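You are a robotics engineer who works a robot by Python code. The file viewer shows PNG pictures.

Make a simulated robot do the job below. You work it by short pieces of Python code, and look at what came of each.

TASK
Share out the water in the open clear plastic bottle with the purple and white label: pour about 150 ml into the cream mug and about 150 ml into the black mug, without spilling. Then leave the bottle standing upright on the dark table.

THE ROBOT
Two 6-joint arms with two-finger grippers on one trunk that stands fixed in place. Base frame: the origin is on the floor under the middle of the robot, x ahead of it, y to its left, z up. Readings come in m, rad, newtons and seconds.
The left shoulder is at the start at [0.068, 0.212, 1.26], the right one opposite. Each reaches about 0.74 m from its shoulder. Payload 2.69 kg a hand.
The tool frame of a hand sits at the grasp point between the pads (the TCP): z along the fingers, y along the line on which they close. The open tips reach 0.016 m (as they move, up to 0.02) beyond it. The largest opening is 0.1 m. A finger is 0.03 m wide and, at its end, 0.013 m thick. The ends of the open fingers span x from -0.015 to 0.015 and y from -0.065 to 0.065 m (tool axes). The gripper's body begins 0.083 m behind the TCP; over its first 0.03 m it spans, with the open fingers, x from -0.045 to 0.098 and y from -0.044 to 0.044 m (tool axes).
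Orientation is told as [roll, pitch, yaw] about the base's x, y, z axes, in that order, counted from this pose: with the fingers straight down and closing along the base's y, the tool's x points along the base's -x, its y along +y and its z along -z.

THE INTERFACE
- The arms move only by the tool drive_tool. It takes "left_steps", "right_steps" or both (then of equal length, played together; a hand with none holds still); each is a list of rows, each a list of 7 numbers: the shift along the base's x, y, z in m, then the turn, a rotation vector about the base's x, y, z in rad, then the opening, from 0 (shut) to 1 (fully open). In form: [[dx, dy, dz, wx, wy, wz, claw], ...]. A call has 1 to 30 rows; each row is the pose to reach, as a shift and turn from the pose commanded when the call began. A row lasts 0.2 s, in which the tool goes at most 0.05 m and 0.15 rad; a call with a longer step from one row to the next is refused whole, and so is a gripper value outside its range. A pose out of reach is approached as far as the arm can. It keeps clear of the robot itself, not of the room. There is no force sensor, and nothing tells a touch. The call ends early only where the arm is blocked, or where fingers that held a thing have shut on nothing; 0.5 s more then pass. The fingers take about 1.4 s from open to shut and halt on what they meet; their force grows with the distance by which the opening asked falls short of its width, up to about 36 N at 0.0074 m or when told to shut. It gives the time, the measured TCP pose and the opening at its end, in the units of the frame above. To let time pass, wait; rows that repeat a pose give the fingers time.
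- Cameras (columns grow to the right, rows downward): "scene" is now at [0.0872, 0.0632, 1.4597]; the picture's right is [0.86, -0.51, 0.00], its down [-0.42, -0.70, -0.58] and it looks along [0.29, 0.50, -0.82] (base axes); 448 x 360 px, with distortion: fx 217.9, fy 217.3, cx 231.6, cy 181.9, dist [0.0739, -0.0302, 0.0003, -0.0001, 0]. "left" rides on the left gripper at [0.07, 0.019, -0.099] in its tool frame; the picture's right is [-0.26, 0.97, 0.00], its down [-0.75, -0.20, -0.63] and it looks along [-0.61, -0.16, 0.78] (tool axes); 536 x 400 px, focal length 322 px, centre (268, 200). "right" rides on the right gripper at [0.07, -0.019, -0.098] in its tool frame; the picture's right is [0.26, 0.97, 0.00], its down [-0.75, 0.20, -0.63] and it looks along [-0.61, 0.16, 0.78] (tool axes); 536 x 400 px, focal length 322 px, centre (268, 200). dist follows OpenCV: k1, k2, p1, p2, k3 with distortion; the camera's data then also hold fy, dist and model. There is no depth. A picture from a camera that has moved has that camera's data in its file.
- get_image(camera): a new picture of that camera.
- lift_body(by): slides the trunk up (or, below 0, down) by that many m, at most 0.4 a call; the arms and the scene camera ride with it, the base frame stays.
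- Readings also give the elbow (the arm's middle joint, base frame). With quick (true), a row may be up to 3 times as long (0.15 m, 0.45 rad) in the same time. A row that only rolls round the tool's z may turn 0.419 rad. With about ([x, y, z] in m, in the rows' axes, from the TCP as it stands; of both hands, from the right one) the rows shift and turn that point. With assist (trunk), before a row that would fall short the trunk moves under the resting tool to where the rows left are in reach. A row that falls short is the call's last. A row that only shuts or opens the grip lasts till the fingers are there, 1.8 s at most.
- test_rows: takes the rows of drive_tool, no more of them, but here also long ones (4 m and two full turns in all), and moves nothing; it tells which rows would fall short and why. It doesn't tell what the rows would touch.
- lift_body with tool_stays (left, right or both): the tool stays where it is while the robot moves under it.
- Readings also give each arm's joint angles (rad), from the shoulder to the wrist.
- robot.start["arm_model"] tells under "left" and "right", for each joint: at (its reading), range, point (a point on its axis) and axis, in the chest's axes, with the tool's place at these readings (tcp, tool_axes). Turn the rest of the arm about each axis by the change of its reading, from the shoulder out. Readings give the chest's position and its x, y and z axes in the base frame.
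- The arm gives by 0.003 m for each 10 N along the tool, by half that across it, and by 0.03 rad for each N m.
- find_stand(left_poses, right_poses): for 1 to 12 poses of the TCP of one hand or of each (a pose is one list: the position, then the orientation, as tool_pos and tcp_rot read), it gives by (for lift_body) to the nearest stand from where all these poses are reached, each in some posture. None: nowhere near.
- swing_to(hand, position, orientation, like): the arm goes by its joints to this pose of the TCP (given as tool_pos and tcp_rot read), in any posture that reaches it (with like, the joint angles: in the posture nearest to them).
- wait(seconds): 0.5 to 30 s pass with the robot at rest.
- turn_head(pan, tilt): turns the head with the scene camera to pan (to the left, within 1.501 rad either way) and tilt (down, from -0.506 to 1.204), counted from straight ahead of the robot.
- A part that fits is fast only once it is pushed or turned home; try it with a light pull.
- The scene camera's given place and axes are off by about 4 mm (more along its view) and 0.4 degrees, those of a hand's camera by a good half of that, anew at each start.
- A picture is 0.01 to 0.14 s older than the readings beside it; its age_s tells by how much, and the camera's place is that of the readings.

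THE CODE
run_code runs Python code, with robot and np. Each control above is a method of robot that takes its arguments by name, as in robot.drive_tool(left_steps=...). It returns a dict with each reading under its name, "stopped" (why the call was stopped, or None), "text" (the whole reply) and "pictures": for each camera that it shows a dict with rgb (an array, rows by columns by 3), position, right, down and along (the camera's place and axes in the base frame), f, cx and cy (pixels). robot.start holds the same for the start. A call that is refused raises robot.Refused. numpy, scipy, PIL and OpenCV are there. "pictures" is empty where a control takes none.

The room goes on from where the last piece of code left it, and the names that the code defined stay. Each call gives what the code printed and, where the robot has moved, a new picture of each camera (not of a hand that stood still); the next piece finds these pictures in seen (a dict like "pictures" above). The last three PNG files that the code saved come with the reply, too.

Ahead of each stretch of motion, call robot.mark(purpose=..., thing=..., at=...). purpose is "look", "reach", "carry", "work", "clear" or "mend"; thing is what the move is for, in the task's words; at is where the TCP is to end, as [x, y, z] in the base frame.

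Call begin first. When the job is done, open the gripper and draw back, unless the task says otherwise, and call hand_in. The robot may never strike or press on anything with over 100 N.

Request:
begin()

```text
The code runs in /workdir/runs/start0.
clock: 0.0
left_tool_pos: [0.239, 0.6975, 1.0998]
left_tcp_rot: [0.0, 0.0, 0.0]
left_finger_gap: 0.0999
left_joint angles: [-0.119, 1.728, 0.0, 1.007, 1.766, -1.56, -0.59]
left_elbow: [0.0889, 0.4962, 1.3005]
right_tool_pos: [0.5634, -0.2124, 0.9839]
right_tcp_rot: [0.001, -0.001, 0.001]
right_finger_gap: 0.1
right_joint angles: [0.937, 0.12, 0.0, 1.117, 0.211, -2.011, 0.237]
right_elbow: [0.3315, -0.2028, 1.1133]
trunk travel left (down, up): [-0.818, 0.122]
chest position: [-0.0003, -0.0003, 1.2597]
chest axes: [[1.0, 0.0, -0.0001], [0.0, 1.0, -0.0002], [0.0001, 0.0002, 1.0]]
head pan, tilt: [1.038, 0.958]
at 0 s; pictures: scene, right, left
```

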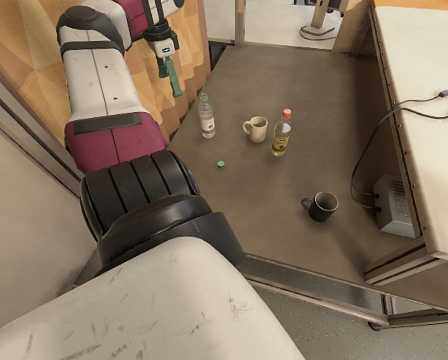

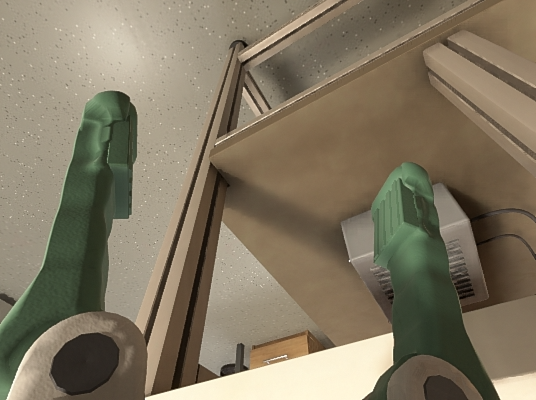

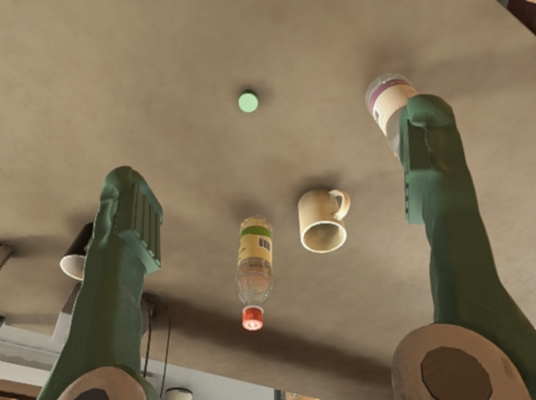

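```python
import numpy as np, cv2
from PIL import Image
S=robot.start
print(S.keys())
for k,p in S['pictures'].items():
    print(k,{a:(b if a!='rgb' else b.shape) for a,b in p.items()})
print(S['arm_model'])
def save(p,name,s=2,box=None):
    im=Image.fromarray(p['rgb'] if isinstance(p,dict) else p)
    if box: im=im.crop(box)
    im=im.resize((int(im.width*s),int(im.height*s)),Image.BICUBIC); im.save(name)
save(S['pictures']['scene'],'a.png',5,(160,60,380,240))
save(S['pictures']['left'],'b.png',2.5)
save(S['pictures']['scene'],'c.png',2.5)
```

```text
dict_keys(['stopped', 'text', 'clock', 'left_tool_pos', 'left_tcp_rot', 'left_finger_gap', 'left_joint angles', 'left_elbow', 'right_tool_pos', 'right_tcp_rot', 'right_finger_gap', 'right_joint angles', 'right_elbow', 'trunk travel left (down, up)', 'chest position', 'chest axes', 'head pan, tilt', 'pictures', 'arm_model'])
scene {'position': array([0.0872, 0.0632, 1.4597]), 'right': array([ 0.8612, -0.5083,  0.    ]), 'down': array([-0.4158, -0.7045, -0.5752]), 'along': array([ 0.2924,  0.4954, -0.818 ]), 'f': 217.9, 'cx': 231.6, 'cy': 181.9, 'fy': 217.3, 'dist': array([ 0.0739, -0.0302,  0.0003, -0.0001,  0.    ]), 'model': 'radial', 'age_s': 0.017, 'rgb': (360, 448, 3)}
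right {'position': array([ 0.4938, -0.2305,  1.0833]), 'right': array([-2.585e-01,  9.660e-01,  3.000e-04]), 'down': array([0.7511, 0.2008, 0.629 ]), 'along': array([ 0.6074,  0.1628, -0.7775]), 'f': 322.4, 'cx': 268.0, 'cy': 200.0, 'age_s': 0.037, 'rgb': (400, 536, 3)}
left {'position': array([0.1689, 0.7182, 1.1983]), 'right': array([2.572e-01, 9.664e-01, 2.000e-04]), 'down': array([ 0.7505, -0.1999,  0.6299]), 'along': array([ 0.6087, -0.1619, -0.7767]), 'f': 322.4, 'cx': 268.0, 'cy': 200.0, 'age_s': 0.046, 'rgb': (400, 536, 3)}
{'left': {'at': [-0.11868, 1.72857, 0.0, 1.00705, 1.76645, -1.56032, -0.59062], 'range': [[-1.15192, 2.96706], [-0.40143, 2.56563], [0.0, 0.0], [0.03491, 2.51327], [-2.86234, 2.86234], [-2.00713, 2.00713], [-3.00197, 3.00197]], 'point': [[0.0698, 0.1478, 0.0001], [0.0676, 0.212, 0.0002], [0.0661, 0.2971, 0.0139], [0.0901, 0.4969, 0.0427], [0.1376, 0.5613, 0.0472], [0.2388, 0.6977, 0.0454], [0.2388, 0.6977, -0.0096]], 'axis': [[0.0, -0.9553, -0.2957], [0.993, 0.035, -0.113], [0.0, 0.0, 0.0], [-0.1171, 0.1553, -0.9809], [-0.8303, -0.5572, 0.0109], [0.5572, -0.8304, 0.0001], [0.0003, 0.0003, 1.0]], 'slides': [False, False, False, False, False, False, False], 'tcp': [0.2387, 0.6977, -0.1596], 'tool_axes': [[-1.0, -0.0005, 0.0003], [-0.0005, 1.0, -0.0003], [-0.0003, -0.0003, -1.0]]}, 'right': {'at': [0.93742, 0.12095, 0.0, 1.11719, 0.21101, -2.00992, 0.23736], 'range': [[-1.15192, 2.96706], [-0.40143, 2.56563], [0.0, 0.0], [0.03491, 2.51327], [-2.86234, 2.86234], [-2.00713, 2.00713], [-3.00197, 3.00197]], 'point': [[0.0698, -0.1483, 0.0], [0.0851, -0.2102, 0.0074], [0.1536, -0.2104, -0.0451], [0.3296, -0.2042, -0.1465], [0.4083, -0.1911, -0.1388], [0.5625, -0.2122, -0.0707], [0.5625, -0.2122, -0.1257]], 'axis': [[0.0, -0.9554, 0.2953], [-0.5917, -0.2381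, -0.7702], [0.0, 0.0, 0.0], [0.1435, -0.9713, 0.1899], [0.8795, 0.2132, 0.4255], [0.2354, -0.9719, 0.0003], [0.0004, -0.0002, -1.0]], 'slides': [False, False, False, False, False, False, False], 'tcp': [0.5626, -0.2123, -0.2757], 'tool_axes': [[-1.0, -0.0003, -0.0004], [-0.0003, 1.0, -0.0002], [0.0004, -0.0002, -1.0]]}}
at 0 s; pictures: a.png, b.png, c.png
```

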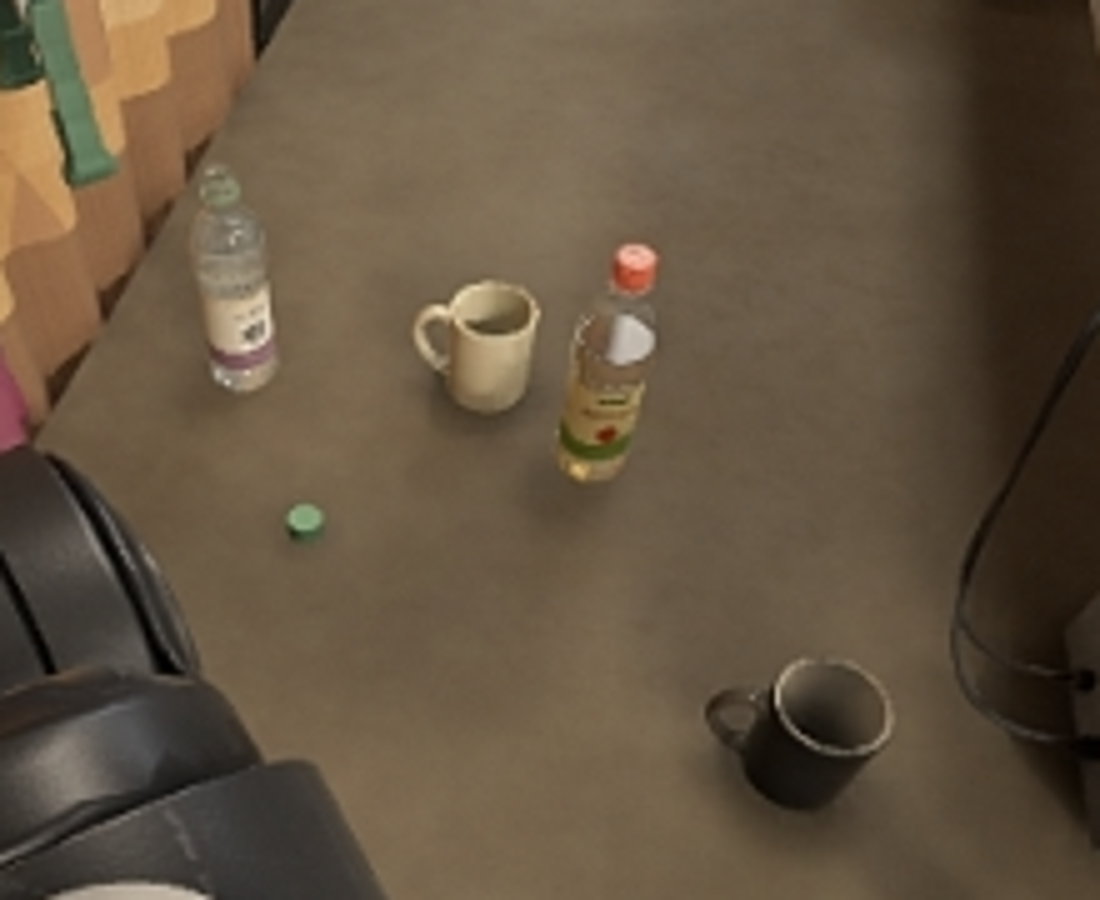

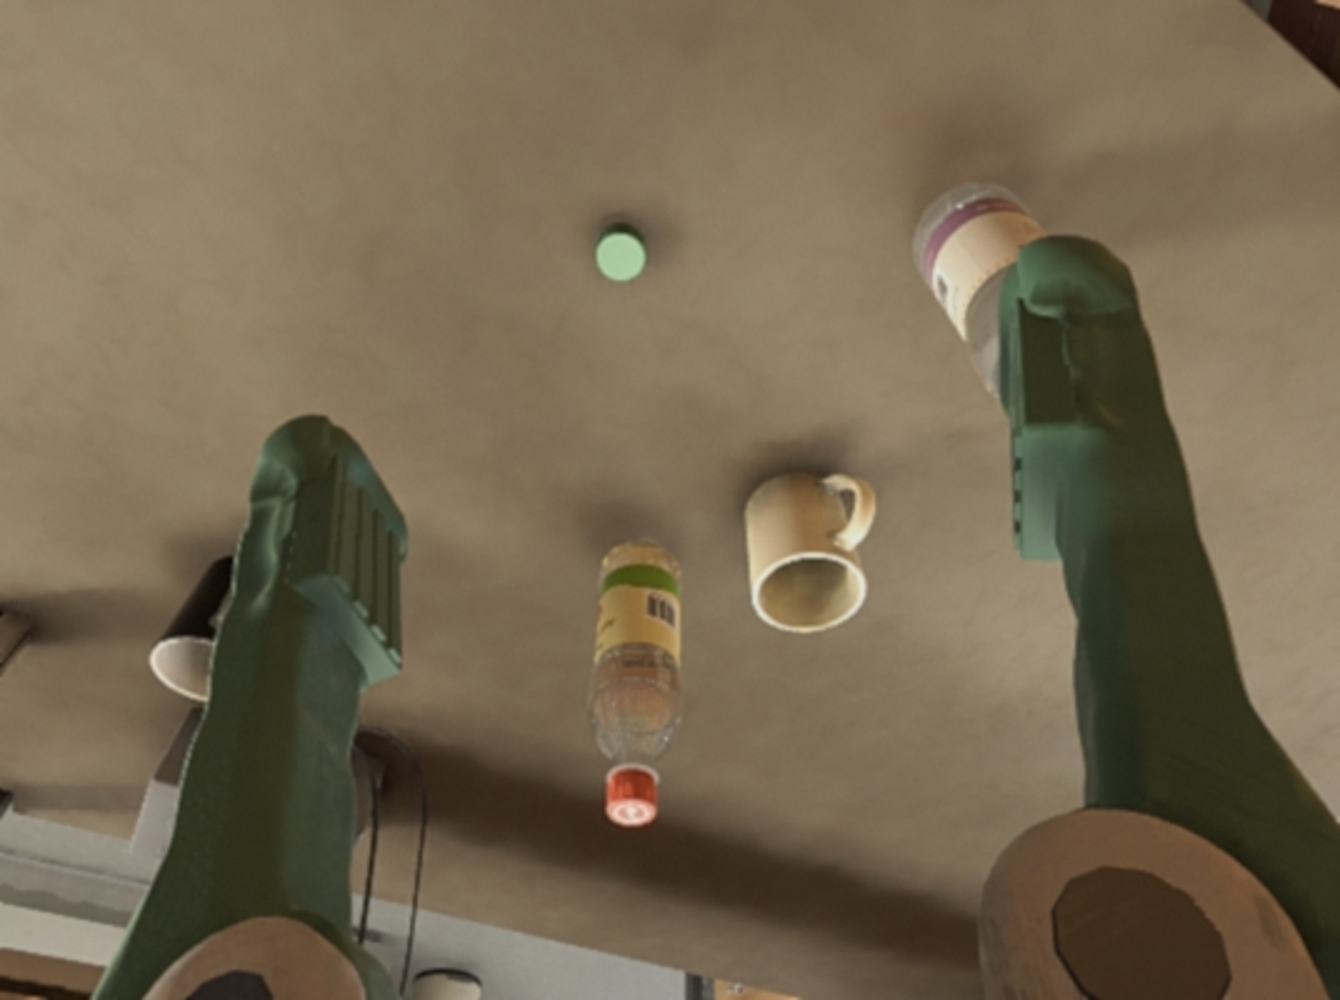

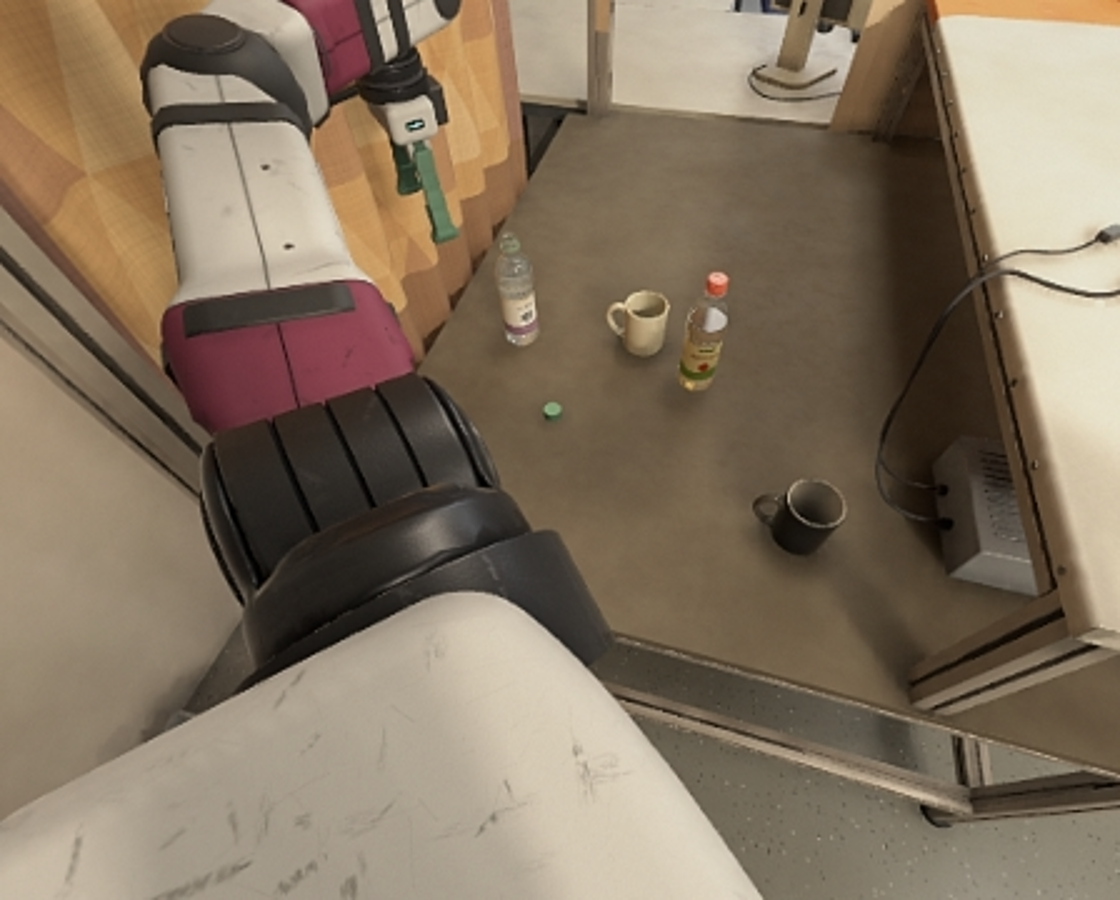

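```python
def ray(p,u,v):
    if 'dist' in p:
        K=np.array([[p['f'],0,p['cx']],[0,p.get('fy',p['f']),p['cy']],[0,0,1]])
        x,y=cv2.undistortPoints(np.array([[[u,v]]],float),K,np.array(p['dist'],float))[0,0]
    else:
        x,y=(u-p['cx'])/p['f'],(v-p['cy'])/p['f']
    d=x*np.array(p['right'])+y*np.array(p['down'])+np.array(p['along'])
    return np.array(p['position'],float),d/np.linalg.norm(d)
def proj(p,P):
    P=np.atleast_2d(P)-np.array(p['position'])
    c=np.stack([P@np.array(p['right']),P@np.array(p['down']),P@np.array(p['along'])],1)
    x,y=c[:,0]/c[:,2],c[:,1]/c[:,2]
    if 'dist' in p:
        k1,k2,p1,p2,k3=p['dist'];r=x*x+y*y;f=1+k1*r+k2*r*r+k3*r**3
        x,y=x*f+2*p1*x*y+p2*(r+2*x*x),y*f+p1*(r+2*y*y)+2*p2*x*y
    return np.stack([p['cx']+p['f']*x,p['cy']+p.get('fy',p['f'])*y],1)
def tri(*rs):
    A=np.zeros((3,3));b=np.zeros(3)
    for o,d in rs:
        M=np.eye(3)-np.outer(d,d);A+=M;b+=M@o
    X=np.linalg.solve(A,b)
    return X,[float(np.linalg.norm(np.cross(X-o,d))) for o,d in rs]
def onz(p,u,v,z):
    o,d=ray(p,u,v);return o+d*(z-o[2])/d[2]
np.set_printoptions(precision=4,suppress=True)
sc=S['pictures']['scene'];lf=S['pictures']['left']
def sa(x,y): return (160+x/5,60+y/5)
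def sb(x,y): return (x/2.5,y/2.5)
for n,a,b in [('cap',(305,518),(621,257)),('red',(635,255),(631,809)),('cream rim',(494,307),(808,592))]:
    print(n,tri(ray(sc,*sa(*a)),ray(lf,*sb(*b))))
for n,a in [('bottle base',(245,372)),('black base',(797,767)),('cream base',(487,385)),('oil base',(590,457))]:
    print(n,[onz(sc,*sa(*a),z) for z in (0.72,0.75,0.78)])
print('black rim',[onz(sc,*sa(833,706),z) for z in (0.82,0.85,0.88)])
save(sc,'a.png',12,(190,85,230,145))
save(lf,'b.png',6,(280,50,450,270))
```

```text
cap (array([0.3642, 0.635 , 0.6983]), [0.005177541102199375, 0.005177541102199476])
red (array([0.6335, 0.5692, 0.9195]), [0.002223590859222607, 0.0022235908592225374])
cream rim (array([0.6133, 0.7074, 0.7795]), [0.003935669383614086, 0.003935669383613662])
bottle base [array([0.4011, 0.812 , 0.72  ]), array([0.3884, 0.7816, 0.75  ]), array([0.3756, 0.7513, 0.78  ])]
black base [array([0.5602, 0.2211, 0.72  ]), array([0.541 , 0.2147, 0.75  ]), array([0.5218, 0.2083, 0.78  ])]
cream base [array([0.5942, 0.6769, 0.72  ]), array([0.5737, 0.652 , 0.75  ]), array([0.5531, 0.6271, 0.78  ])]
oil base [array([0.6218, 0.5507, 0.72  ]), array([0.6001, 0.5309, 0.75  ]), array([0.5784, 0.5111, 0.78  ])]
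black rim [array([0.5488, 0.2215, 0.82  ]), array([0.5271, 0.2141, 0.85  ]), array([0.5055, 0.2067, 0.88  ])]
at 0 s; pictures: a.png, b.png
```

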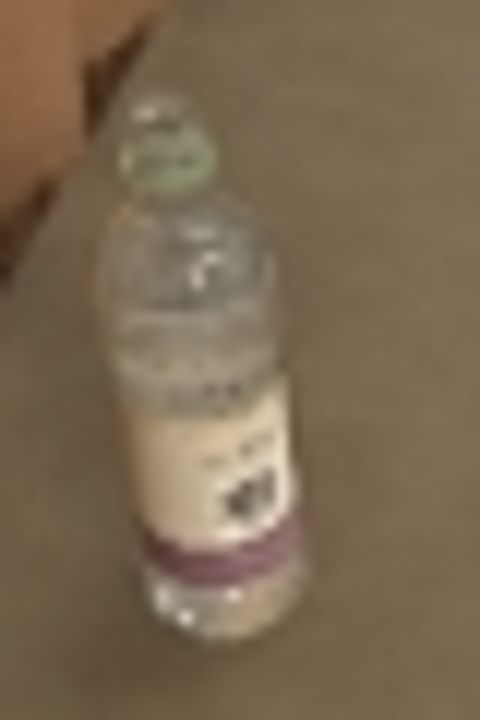

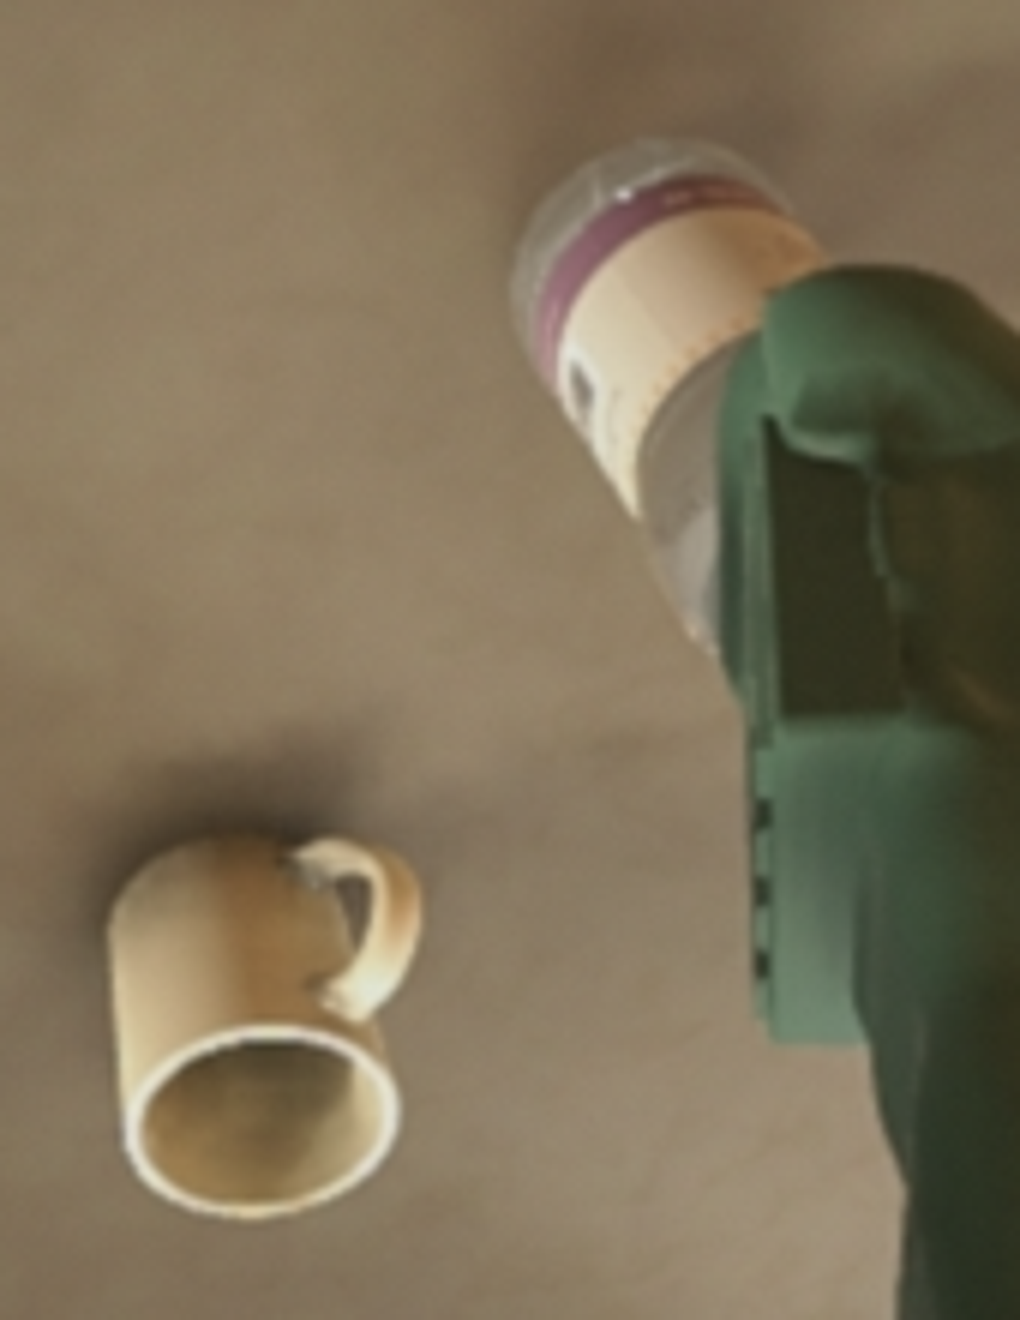

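```python
robot.mark(purpose="look",thing="the dark table, the black mug and the shelf",at=list(S['left_tool_pos']))
r=robot.turn_head(pan=0.0,tilt=0.85)
print(r['text'])
sc2=robot.get_image(camera='scene')
print(sc2.keys())
sc2=sc2['pictures']['scene']
save(sc2,'a.png',2.5)
```

```text
clock: 1.7
left_tool_pos: [0.239, 0.6975, 1.0998]
left_tcp_rot: [0.0, 0.0, 0.0]
left_finger_gap: 0.0999
left_joint angles: [-0.119, 1.728, 0.0, 1.007, 1.766, -1.56, -0.59]
left_elbow: [0.0889, 0.4962, 1.3005]
right_tool_pos: [0.5634, -0.2124, 0.9839]
right_tcp_rot: [0.001, -0.001, 0.001]
right_finger_gap: 0.1
right_joint angles: [0.937, 0.12, 0.0, 1.117, 0.211, -2.011, 0.237]
right_elbow: [0.3315, -0.2028, 1.1133]
trunk travel left (down, up): [-0.818, 0.122]
chest position: [-0.0003, -0.0003, 1.2597]
chest axes: [[1.0, 0.0, -0.0002], [0.0, 1.0, -0.0002], [0.0002, 0.0002, 1.0]]
head pan, tilt: [-0.002, 0.848]
dict_keys(['stopped', 'text', 'taken', 'pictures'])
at 2 s; pictures: scene, a.png
```

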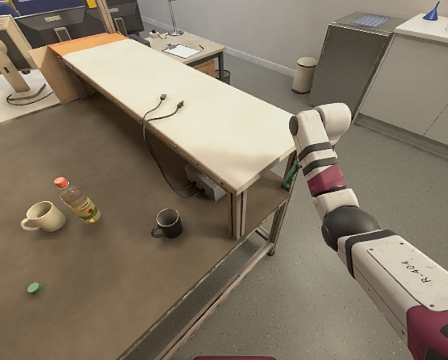

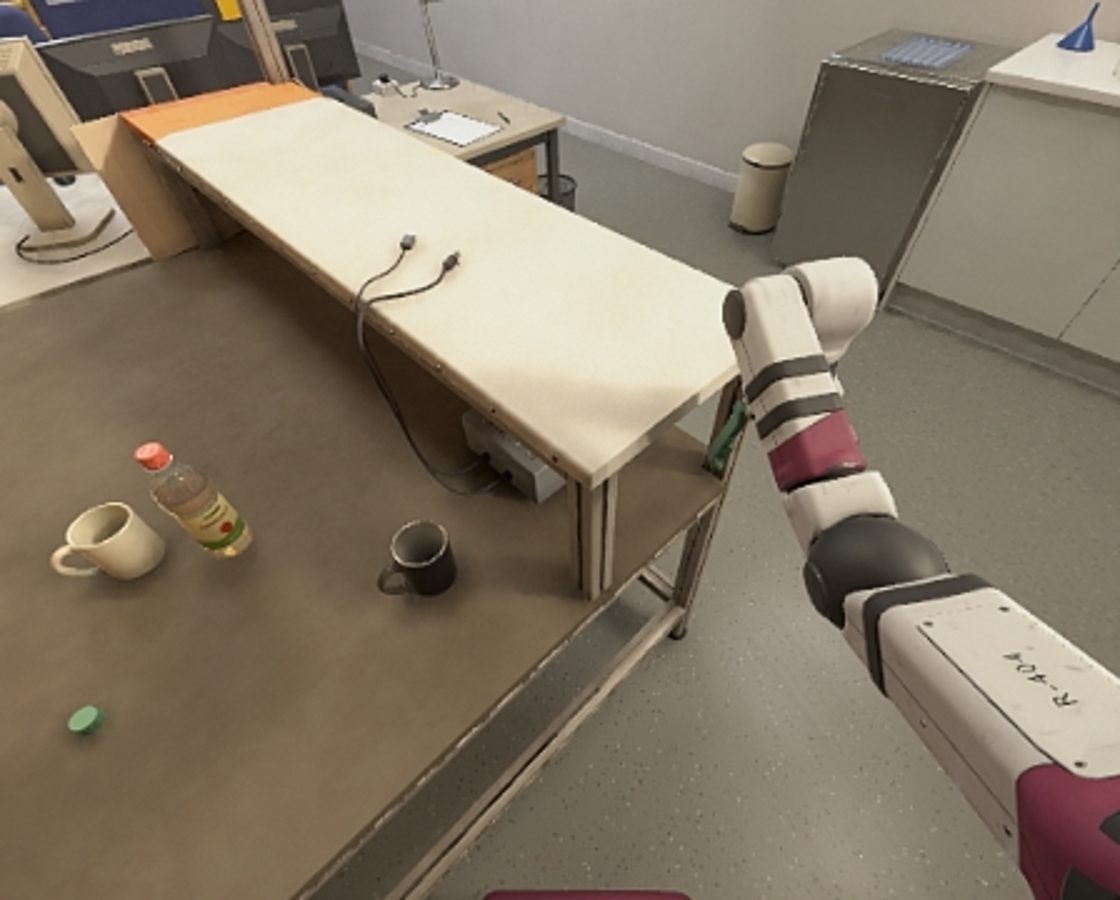

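```python
print({a:(b if a!='rgb' else b.shape) for a,b in sc2.items()})
rt=S['pictures']['right']
for n,a,b,c in [('cap',(305,518),(621,257),(84,718)),('red',(635,255),(631,809),(149,451)),('cream rim',(494,307),(808,592),(98,525))]:
    print(n,tri(ray(sc,*sa(*a)),ray(lf,*sb(*b)),ray(sc2,*sb(*c))), tri(ray(lf,*sb(*b)),ray(sc2,*sb(*c))))
print('table corner',tri(ray(sc2,*sb(722,492)),ray(rt,212,152)))
print('post base',tri(ray(sc2,*sb(597,600)),ray(rt,424,52)),tri(ray(sc,*sb(912,706)),ray(rt,424,52)))
for z in (0.69,):
    for a in [(300,897),(500,700),(600,605),(722,492)]: print('edge',onz(sc2,*sb(*a),z))
    for a in [(615,635),(930,715),(1119,770)]: print('edge1',onz(sc,*sb(*a),z))
    for a in [(420,362),(500,235),(567,115),(830,128)]: print('edge left',onz(sc,*sb(*a),z))
save(sc2,'a.png',6,(0,160,200,310))
save(rt,'b.png',2)
```

```text
{'position': array([0.1293, 0.0003, 1.468 ]), 'right': array([-0.0014, -1.    ,  0.0002]), 'down': array([-0.7504,  0.0009, -0.661 ]), 'along': array([ 0.661 , -0.0011, -0.7504]), 'f': 217.9, 'cx': 231.6, 'cy': 181.9, 'fy': 217.3, 'dist': array([ 0.0739, -0.0302,  0.0003, -0.0001,  0.    ]), 'model': 'radial', 'age_s': 0.035, 'rgb': (360, 448, 3)}
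cap (array([0.3621, 0.6348, 0.6982]), [0.007160976233156929, 0.0032103901995211284, 0.003966602178087024]) (array([0.3588, 0.635 , 0.6967]), [0.000396909029685949, 0.00039690902968585146])
red (array([0.63  , 0.5686, 0.918 ]), [0.005660879890983954, 0.001118286854527674, 0.0066591720703840515]) (array([0.6274, 0.5685, 0.9164]), [0.003806743036225773, 0.0038067430362257815])
cream rim (array([0.608 , 0.7063, 0.78  ]), [0.007717797659215401, 0.0007347578204081856, 0.0071557639134042185]) (array([0.6037, 0.7061, 0.779 ]), [0.003210411173060238, 0.0032104111730601958])
table corner (array([ 0.7183, -0.248 ,  0.7096]), [0.006834822229081017, 0.0068348222290811195])
post base (array([ 0.5404, -0.0242,  0.661 ]), [0.00959786781042736, 0.009597867810427322]) (array([ 0.5441, -0.0242,  0.6688]), [0.0039059214752315396, 0.003905921475231485])
edge [0.1756 0.3019 0.69  ]
edge [0.3733 0.1062 0.69  ]
edge [ 0.5087 -0.0324  0.69  ]
edge [ 0.7254 -0.2561  0.69  ]
edge1 [0.2492 0.2391 0.69  ]
edge1 [ 0.539  -0.0417  0.69  ]
edge1 [ 0.6818 -0.1923  0.69  ]
edge left [0.2084 0.8771 0.69  ]
edge left [0.5259 1.1755 0.69  ]
edge left [0.9589 1.6099 0.69  ]
edge left [1.5558 1.1475 0.69  ]
at 2 s; pictures: a.png, b.png
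```

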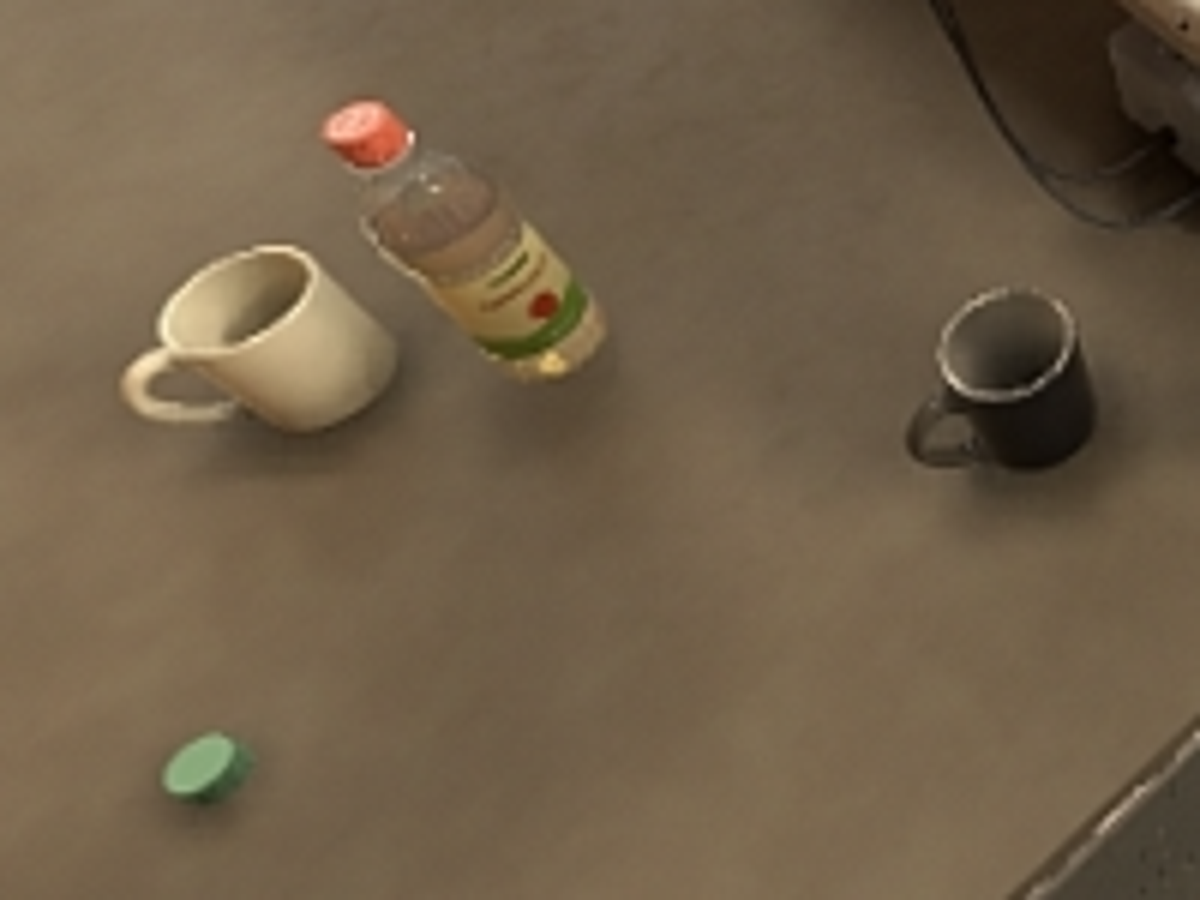

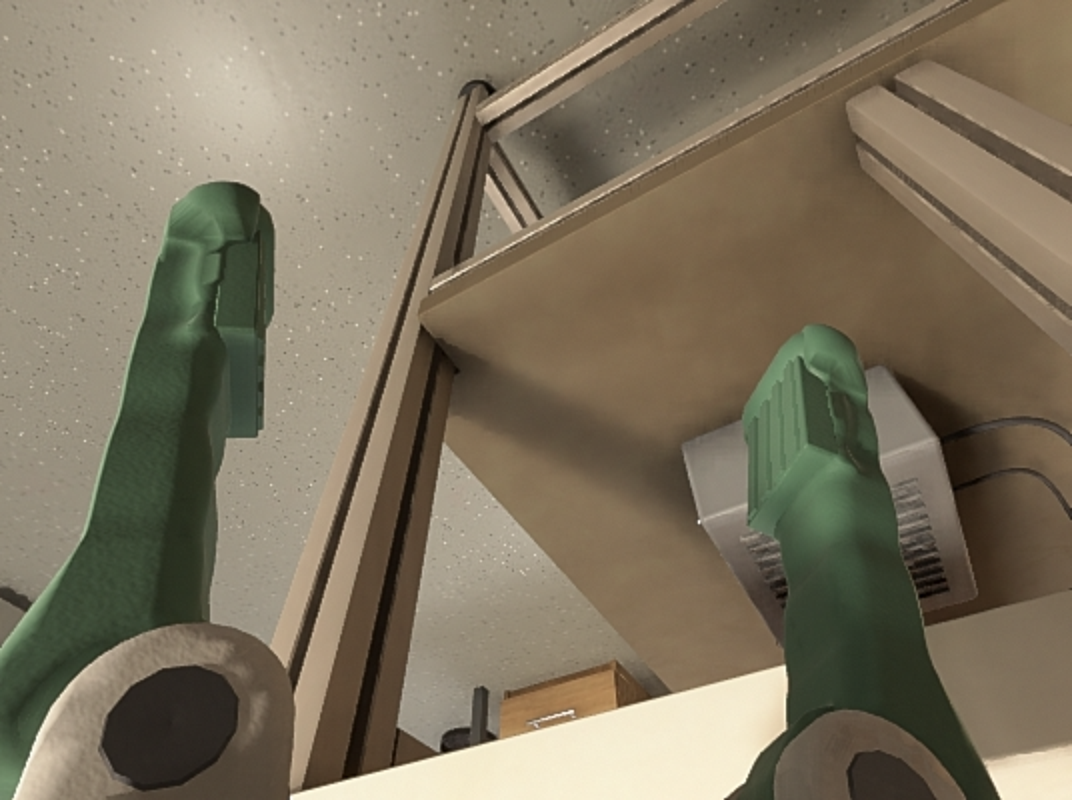

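```python
from scipy.spatial.transform import Rotation as Rot, Slerp
from scipy.optimize import least_squares
AM=S['arm_model']
def fk(q,side='left',pts=False):
    m=AM[side];R=np.eye(3);t=np.zeros(3);P=[]
    for i in range(7):
        a=np.array(m['axis'][i]);p=np.array(m['point'][i])
        P.append(R@p+t)
        if np.linalg.norm(a)<0.5: continue
        Ri=Rot.from_rotvec(a/np.linalg.norm(a)*(q[i]-m['at'][i])).as_matrix()
        t=t+R@(p-Ri@p);R=R@Ri
    pos=R@np.array(m['tcp'])+t;T=R@np.array(m['tool_axes']).T
    return (pos,T,np.array(P)) if pts else (pos,T)
IDX=[0,1,3,4,5,6]
def ik(pos,T,cz,q0,side='left'):
    rg=np.array(AM[side]['range'])[IDX]
    def f(x):
        q=np.zeros(7);q[IDX]=x
        p,R=fk(q,side)
        return np.r_[p+[0,0,cz]-pos,0.2*Rot.from_matrix(R@T.T).as_rotvec()]
    x0=np.clip(np.array(q0)[IDX],rg[:,0]+1e-4,rg[:,1]-1e-4)
    s=least_squares(f,x0,bounds=(rg[:,0],rg[:,1]),max_nfev=60)
    q=np.zeros(7);q[IDX]=s.x
    return q,np.linalg.norm(s.fun)
def ikall(pos,T,cz,side='left',n=25):
    rg=np.array(AM[side]['range']);out=[];rs=np.random.RandomState(0)
    for i in range(n):
        q,e=ik(pos,T,cz,rs.uniform(rg[:,0],rg[:,1]),side)
        if e<5e-4 and not any(np.abs(q-o).max()<0.05 for o in out): out.append(q)
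    return out
R0=np.diag([-1.,1,-1])
def rpy2T(e): return Rot.from_euler('xyz',e).as_matrix()@R0
def T2rpy(T): return Rot.from_matrix(T@R0.T).as_euler('xyz')
def side_T(az,pitch,camup=True):
    z=np.array([np.cos(az)*np.cos(pitch),np.sin(az)*np.cos(pitch),-np.sin(pitch)])
    y=np.array([np.sin(az),-np.cos(az),0])*(1 if camup else -1)
    return np.stack([np.cross(y,z),y,z],1)
# bottle fit: label rings in left picture + axis in scene picture
def lb(x,y): return (280+x/6,50+y/6)
top=[lb(*a) for a in [(637,490),(642,440),(668,392),(705,355),(750,330)]]
mid=[lb(*a) for a in [(556,360),(570,305),(610,255),(660,222),(720,207),(775,212)]]
bot=[lb(*a) for a in [(537,330),(550,275),(590,225),(640,190),(700,176),(745,183)]]
axs=[(190+x/12,85+y/12) for x,y in [(168,155),(188,280),(206,430),(222,560)]]
def res(x):
    c=x[:2];r=x[2];o=[]
    for pts,z in ((top,x[3]),(mid,x[4]),(bot,x[5])):
        o+=[np.linalg.norm(onz(lf,*a,z)[:2]-c)-r for a in pts]
    for a in axs:
        oo,d=ray(sc,*a);d2=d[:2]/np.linalg.norm(d[:2]);v=c-oo[:2];o.append(0.3*(d2[0]*v[1]-d2[1]*v[0]))
    return o
s=least_squares(res,[0.41,0.84,0.03,0.79,0.73,0.71]);print(s.x,np.abs(s.fun).max())
c=s.x[:2]
for y,x in [(105,160),(155,168),(600,226)]:
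    o,d=ray(sc,190+x/12,85+y/12);t=np.linalg.norm(c-o[:2])/np.linalg.norm(d[:2]);print(o+t*d)
for a in [(0,215),(200,455),(0,335),(240,610)]:
    o,d=ray(sc,*sb(*a));print('post az',np.degrees(np.arctan2(d[1],d[0])),o+d*(0.55-o[1])/d[1])
print(proj(sc,[0.3588,0.635,0.6967]),sa(305,518))
```

```text
[0.4192 0.8598 0.0349 0.7797 0.7107 0.6894] 0.0012323023831623814
[0.4171 0.8607 0.904 ]
[0.4178 0.8604 0.8842]
[0.4197 0.8596 0.6695]
post az 107.28266370536895 [-0.0643  0.55    1.2461]
post az 109.10632164712342 [-0.0814  0.55    0.9851]
post az 113.12031919934478 [-0.1206  0.55    1.1678]
post az 119.59222503971753 [-0.1893  0.55    0.6759]
[[219.0619 164.9589]] (221.0, 163.6)
at 2 s; pictures: none, as the robot has not moved
```

```python
B=np.array([0.412,0.856,0.785])
for cz in (0.85,0.9,0.93,0.96):
    for pit in (0,5,10,15):
        for az in (63,):
            sols=ikall(B,side_T(np.radians(az),np.radians(pit)),cz,n=8)
            print(cz,pit,az,[np.round(q,2).tolist() for q in sols])
for pit in (0,10):
    T=side_T(np.radians(63),np.radians(pit))
    print(robot.find_stand(left_poses=[list(B)+list(T2rpy(T))])['text'])
```

```text
0.85 0 63 [[0.59, 1.33, 0.0, 0.2, -2.37, -0.05, 0.22]]
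0.85 5 63 [[0.58, 1.35, 0.0, 0.23, -2.23, 0.07, 0.09]]
0.85 10 63 [[0.64, 1.35, 0.0, 0.16, -1.99, 0.15, -0.21], [0.58, 1.2, 0.0, 0.45, -0.06, -0.31, -2.11]]
0.85 15 63 [[0.64, 1.22, 0.0, 0.47, 0.19, -0.43, -2.39]]
0.9 0 63 [[0.58, 1.26, 0.0, 0.39, 2.56, 0.18, 1.55], [0.81, 1.19, 0.0, 0.15, 1.75, 0.14, 2.17]]
0.9 5 63 []
0.9 10 63 []
0.9 15 63 []
0.93 0 63 []
0.93 5 63 []
0.93 10 63 []
0.93 15 63 []
0.96 0 63 []
0.96 5 63 []
0.96 10 63 []
0.96 15 63 []
solution.py:74: UserWarning: Gimbal lock detected. Setting third angle to zero since it is not possible to uniquely determine all angles.
by: None
by: None
at 2 s; pictures: scene
```

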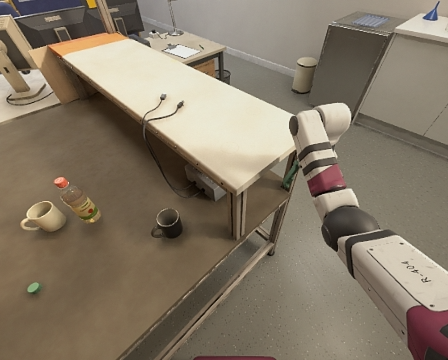

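```python
import warnings;warnings.filterwarnings('ignore')
u=np.array([np.cos(np.radians(63)),np.sin(np.radians(63)),0])
for back in (0,0.01,0.02,0.04,0.08):
  for z in (0.785,0.83):
    o=[]
    for cu in (True,False):
      for pit in (1,10,20):
        T=side_T(np.radians(63),np.radians(pit),cu)
        P=B-back*u;P[2]=z
        o.append(robot.find_stand(left_poses=[list(P)+list(T2rpy(T))])['by'])
    print(back,z,o)
```

```text
0 0.785 [None, None, None, None, None, None]
0 0.83 [None, None, None, None, None, None]
0.01 0.785 [None, None, None, None, None, None]
0.01 0.83 [None, None, None, None, None, None]
0.02 0.785 [-0.4, -0.4, None, -0.4, -0.4, None]
0.02 0.83 [-0.4, -0.4, None, -0.4, -0.4, None]
0.04 0.785 [-0.4, -0.4, -0.4, -0.4, -0.4, -0.4]
0.04 0.83 [-0.4, -0.4, -0.3, -0.4, -0.4, -0.3]
0.08 0.785 [-0.4, -0.4, -0.4, -0.4, -0.4, -0.4]
0.08 0.83 [-0.4, -0.4, -0.3, -0.4, -0.4, -0.3]
at 2 s; pictures: scene
```

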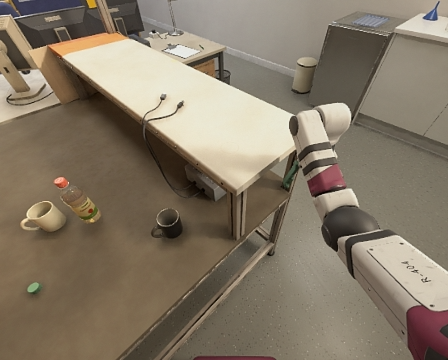

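```python
import time
t0=time.time()
for z in (0.76,0.78,0.80,0.82,0.84):
  o=[]
  for az in (55,62,69):
    lo,hi=-0.02,0.03
    for k in range(5):
        m=(lo+hi)/2
        T=side_T(np.radians(az),np.radians(1),True)
        P=B-m*u;P[2]=z
        b=robot.find_stand(left_poses=[list(P)+list(T2rpy(T))])['by']
        if b is None: lo=m
        else: hi=m;bb=b
    P=B-hi*u;P[2]=z
    q,e=ik(P,T,1.26+bb,[0.5,1.2,0,0.5,-2,-0.2,0.2])
    o.append((round(hi,4),bb,round(q[3],2)))
  print(z,o)
print(time.time()-t0)
```

```text
0.76 [(0.0159, -0.5, np.float64(0.49)), (0.0144, -0.5, np.float64(0.68)), (0.0159, -0.5, np.float64(0.7))]
0.78 [(0.0159, -0.5, np.float64(0.49)), (0.0144, -0.5, np.float64(0.65)), (0.0159, -0.5, np.float64(0.03))]
0.8 [(0.0175, -0.5, np.float64(0.5)), (0.0159, -0.5, np.float64(0.64)), (0.0175, -0.5, np.float64(0.72))]
0.82 [(0.0175, -0.4, np.float64(0.56)), (0.0144, -0.4, np.float64(0.62)), (0.0175, -0.4, np.float64(0.65))]
0.84 [(0.0159, -0.4, np.float64(0.51)), (0.0144, -0.4, np.float64(0.7)), (0.0159, -0.4, np.float64(0.67))]
9.379434585571289
at 2 s; pictures: scene
```

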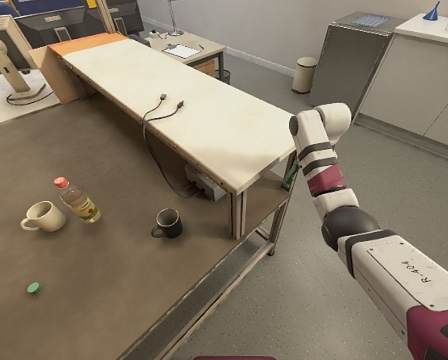

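```python
P0=np.array(S['left_tool_pos']);T0=rpy2T(S['left_tcp_rot'])
def row(P,T,g,Pb,Tb): return list(np.array(P)-Pb)+list(Rot.from_matrix(T@Tb.T).as_rotvec())+[g]
for dz in (0.42,0.46):
  for pit in (8,14):
    T=side_T(np.radians(62),np.radians(pit),True)
    sl=Slerp([0,1],Rot.from_matrix([T0,T]))
    Pp=B-0.12*u+[0,0,dz]
    rows=[row(P0+(Pp-P0)*s,sl(s).as_matrix(),1,P0,T0) for s in np.linspace(0,1,13)[1:]]
    backs=[0.08,0.05,0.03,0.02,0.015,0.012,0.009,0.006,0.003,0,-0.003,-0.006]
    rows+=[row(B-b*u+[0,0,dz],T,1,P0,T0) for b in backs]
    r=robot.test_rows(left_steps=rows);print(dz,pit,r['text'],'\n')
print(r.keys())
```

```text
0.42 8 left hand would fall short: row 5, 6, 7, 8, 9, 10, 11, 12 (row 5: the arm can't take that pose from this posture; short by 0.004 m and 0.052 rad; the last pose is in reach with the trunk moved by -0.05 m; with assist the robot looks for a place from which the rows are in reach) 

0.42 14 left hand would fall short: row 5, 6, 7, 8, 9, 10, 11, 12 (row 5: the arm can't take that pose from this posture; short by 0.006 m and 0.087 rad; no clear posture reaches the last pose from here; with assist the robot looks for a place from which the rows are in reach) 

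0.46 8 left hand would fall short: row 4, 5, 6, 7, 8, 9, 10, 11, 12, 13 (row 4: the arm can't take that pose from this posture; short by 0.004 m and 0.052 rad; another posture of the arm reaches the last pose; with assist the robot looks for a place from which the rows are in reach) 

0.46 14 left hand would fall short: row 5, 6, 7, 8, 9, 10, 11, 12, 13 (row 5: the arm can't take that pose from this posture; short by 0.016 m and 0.209 rad; no clear posture reaches the last pose from here; with assist the robot looks for a place from which the rows are in reach) 

dict_keys(['stopped', 'text', 'left hand would fall short', 'pictures'])
at 2 s; pictures: scene
```

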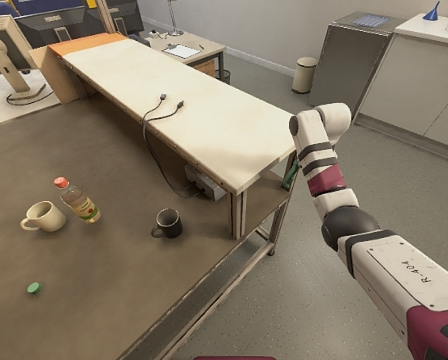

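```python
q0=np.array(S['left_joint angles'])
for dz in (0.40,0.42,0.44,0.46):
  for pit in (6,12):
    T=side_T(np.radians(62),np.radians(pit),True)
    Pp=B-0.12*u+[0,0,dz]
    qp,e=ik(Pp,T,1.2597,[0,1.2,0,1.2,0,-0.8,-1.8])
    rows=[]
    for s in np.linspace(0,1,13)[1:]:
        p,R=fk(q0+(qp-q0)*s);rows.append(row(p+[0,0,1.2597],R,1,P0,T0))
    backs=[0.08,0.05,0.03,0.02,0.015,0.012,0.009,0.006,0.003,0,-0.003,-0.006,-0.009]
    rows+=[row(B-b*u+[0,0,dz],T,1,P0,T0) for b in backs]
    r=robot.test_rows(left_steps=rows);print(dz,pit,qp.round(2),e<1e-3,r['text'])
    q=qp
    for b in (0.12,0.08,0.04,0.02,0.01,0):
        q,e=ik(B-b*u,T,1.2597-dz,q);print('   ',b,q.round(2),round(e,4),'elbow',fk(q,pts=True)[2][3]+[0,0,1.2597-dz])
```

```text
0.4 6 [-0.75  1.76  0.    1.5  -0.19 -0.88 -0.73] True left hand would fall short: row 23, 24, 25 (row 23: the arm is stretched; short by 0.005 m and 0.0 rad; no clear posture reaches the last pose from here; with assist the robot looks for a place from which the rows are in reach)
    0.12 [-0.75  1.76  0.    1.5  -0.19 -0.88 -0.73] 0.0008 elbow [0.056  0.4959 0.9097]
    0.08 [-0.23  1.42  0.    1.27 -0.21 -0.71 -1.3 ] 0.0 elbow [0.063  0.497  0.8135]
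    0.04 [ 0.09  1.28  0.    0.95 -0.25 -0.51 -1.56] 0.0 elbow [0.1127 0.4868 0.7807]
    0.02 [ 0.27  1.23  0.    0.72 -0.3  -0.37 -1.65] 0.0 elbow [0.1479 0.4787 0.7771]
    0.01 [ 0.39  1.2   0.    0.55 -0.38 -0.27 -1.66] 0.0 elbow [0.1707 0.473  0.7811]
    0 [ 0.55  1.21  0.    0.25 -0.9  -0.07 -1.25] 0.0021 elbow [0.1948 0.4688 0.8001]
0.4 12 [-0.69  1.77  0.    1.51 -0.04 -0.84 -0.88] False left hand would fall short: row 25 (row 25: the arm is stretched; short by 0.005 m and 0.0 rad; no clear posture reaches the last pose from here; with assist the robot looks for a place from which the rows are in reach)
    0.12 [-0.69  1.77  0.    1.51 -0.04 -0.84 -0.88] 0.0096 elbow [0.0596 0.496  0.9096]
    0.08 [-0.27  1.49  0.    1.32  0.02 -0.72 -1.41] 0.0 elbow [0.0631 0.4996 0.8344]
    0.04 [ 0.1   1.32  0.    1.02  0.04 -0.59 -1.8 ] 0.0 elbow [0.1133 0.4898 0.7923]
    0.02 [ 0.29  1.26  0.    0.81  0.06 -0.49 -1.98] 0.0 elbow [0.1489 0.4813 0.7868]
    0.01 [ 0.41  1.23  0.    0.67  0.06 -0.43 -2.09] 0.0 elbow [0.1713 0.4753 0.7896]
    0 [ 0.58  1.2   0.    0.46  0.06 -0.32 -2.23] 0.0 elbow [0.2016 0.466  0.8011]
0.42 6 [-0.69  1.76  0.    1.49 -0.15 -0.9  -0.8 ] False left hand would fall short: row 24, 25 (row 24: the arm is stretched; short by 0.003 m and 0.0 rad; the last pose is in reach with the trunk moved by -0.05 m; with assist the robot looks for a place from which the rows are in reach)
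    0.12 [-0.69  1.76  0.    1.49 -0.15 -0.9  -0.8 ] 0.0101 elbow [0.0591 0.4961 0.8891]
    0.08 [-0.29  1.5   0.    1.3  -0.14 -0.72 -1.26] 0.0 elbow [0.0613 0.4998 0.8169]
    0.04 [ 0.08  1.33  0.    0.99 -0.16 -0.54 -1.61] 0.0 elbow [0.1102 0.4904 0.773 ]
    0.02 [ 0.27  1.26  0.    0.78 -0.18 -0.42 -1.75] 0.0 elbow [0.1452 0.4822 0.7665]
    0.01 [ 0.39  1.24  0.    0.63 -0.21 -0.34 -1.82] 0.0 elbow [0.167  0.4764 0.7686]
    0 [ 0.55  1.21  0.    0.4  -0.33 -0.2  -1.83] 0.0 elbow [0.1966 0.4678 0.7795]
0.42 12 [-0.63  1.77  0.    1.5   0.02 -0.86 -0.96] False left hand would fall short: row 25 (row 25: the arm is stretched; short by 0.003 m and 0.0 rad; no clear posture reaches the last pose from here; with assist the robot looks for a place from which the rows are in reach)
    0.12 [-0.63  1.77  0.    1.5   0.02 -0.86 -0.96] 0.0183 elbow [0.0634 0.4962 0.8893]
    0.08 [-0.34  1.59  0.    1.34  0.08 -0.71 -1.34] 0.0 elbow [0.0625 0.5006 0.8423]
    0.04 [ 0.09  1.37  0.    1.05  0.11 -0.62 -1.83] 0.0 elbow [0.1118 0.4929 0.7852]
    0.02 [ 0.3   1.3   0.    0.84  0.13 -0.54 -2.04] 0.0 elbow [0.1475 0.4843 0.7774]
    0.01 [ 0.42  1.26  0.    0.71  0.13 -0.48 -2.15] 0.0 elbow [0.1694 0.4783 0.7792]
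    0 [ 0.58  1.23  0.    0.52  0.14 -0.39 -2.3 ] 0.0 elbow [0.1976 0.4696 0.7888]
0.44 6 [-0.63  1.76  0.    1.49 -0.1  -0.91 -0.88] False left hand would fall short: row 25 (row 25: the arm is stretched; short by 0.003 m and 0.0 rad; the last pose is in reach with the trunk moved by -0.05 m; with assist the robot looks for a place from which the rows are in reach)
    0.12 [-0.63  1.76  0.    1.49 -0.1  -0.91 -0.88] 0.0187 elbow [0.0627 0.4963 0.8687]
    0.08 [-0.37  1.6   0.    1.32 -0.08 -0.72 -1.19] 0.0 elbow [0.0611 0.5005 0.826 ]
    0.04 [ 0.07  1.37  0.    1.02 -0.08 -0.57 -1.66] 0.0 elbow [0.1087 0.4933 0.7656]
    0.02 [ 0.28  1.3   0.    0.82 -0.08 -0.46 -1.83] 0.0 elbow [0.1438 0.4851 0.7567]
    0.01 [ 0.39  1.27  0.    0.68 -0.1  -0.39 -1.92] 0.0 elbow [0.1653 0.4793 0.7577]
    0 [ 0.55  1.24  0.    0.5  -0.13 -0.29 -2.02] 0.0 elbow [0.1924 0.4711 0.7657]
0.44 12 [-0.56  1.77  0.    1.5   0.09 -0.89 -1.06] False left hand would fall short: row 13 (row 13: the arm can't take that pose from this posture; short by 0.028 m and 0.07 rad; no clear posture reaches the last pose from here; with assist the robot looks for a place from which the rows are in reach)
    0.12 [-0.56  1.77  0.    1.5   0.09 -0.89 -1.06] 0.0261 elbow [0.0677 0.4962 0.8694]
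    0.08 [-0.58  1.8   0.    1.33  0.12 -0.65 -1.06] 0.0003 elbow [0.0705 0.4949 0.8758]
    0.04 [ 0.1   1.41  0.    1.07  0.18 -0.65 -1.87] 0.0 elbow [0.1112 0.4952 0.778 ]
    0.02 [ 0.32  1.33  0.    0.87  0.19 -0.57 -2.09] 0.0 elbow [0.1476 0.4866 0.7681]
    0.01 [ 0.44  1.3   0.    0.74  0.19 -0.52 -2.21] 0.0 elbow [0.1696 0.4805 0.7693]
    0 [ 0.61  1.26  0.    0.56  0.19 -0.44 -2.36] 0.0 elbow [0.197  0.4717 0.7783]
0.46 6 [-0.56  1.76  0.    1.48 -0.05 -0.93 -0.97] False left hand would fall short: row 13 (row 13: the arm can't take that pose from this posture; short by 0.02 m and 0.052 rad; no clear posture reaches the last pose from here; with assist the robot looks for a place from which the rows are in reach)
    0.12 [-0.56  1.76  0.    1.48 -0.05 -0.93 -0.97] 0.0264 elbow [0.0668 0.4963 0.8486]
    0.08 [-0.58  1.79  0.    1.31 -0.03 -0.68 -0.95] 0.0014 elbow [0.0697 0.4952 0.8545]
    0.04 [ 0.07  1.42  0.    1.04 -0.   -0.59 -1.7 ] 0.0 elbow [0.1081 0.4956 0.7583]
    0.02 [ 0.29  1.34  0.    0.85 -0.   -0.5  -1.91] 0.0 elbow [0.1439 0.4873 0.7471]
    0.01 [ 0.41  1.3   0.    0.72 -0.01 -0.43 -2.02] 0.0 elbow [0.1653 0.4815 0.7474]
    0 [ 0.57  1.26  0.    0.55 -0.02 -0.34 -2.14] 0.0 elbow [0.1915 0.4734 0.7546]
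0.46 12 [-0.47  1.77  0.    1.49  0.16 -0.92 -1.17] False left hand would fall short: row 13 (row 13: the arm can't take that pose from this posture; short by 0.028 m and 0.087 rad; no clear posture reaches the last pose from here; with assist the robot looks for a place from which the rows are in reach)
    0.12 [-0.47  1.77  0.    1.49  0.16 -0.92 -1.17] 0.0327 elbow [0.0726 0.4961 0.8501]
    0.08 [-0.51  1.8   0.    1.32  0.19 -0.66 -1.17] 0.0065 elbow [0.0743 0.4947 0.8567]
    0.04 [ 0.11  1.46  0.    1.08  0.24 -0.67 -1.91] 0.0 elbow [0.1116 0.4967 0.7704]
    0.02 [ 0.34  1.36  0.    0.88  0.24 -0.61 -2.15] 0.0 elbow [0.1493 0.488  0.7586]
    0.01 [ 0.48  1.32  0.    0.75  0.24 -0.56 -2.28] 0.0 elbow [0.1717 0.4817 0.7598]
    0 [ 0.65  1.29  0.    0.57  0.24 -0.48 -2.43] 0.0 elbow [0.1991 0.4725 0.7693]
at 2 s; pictures: scene
```

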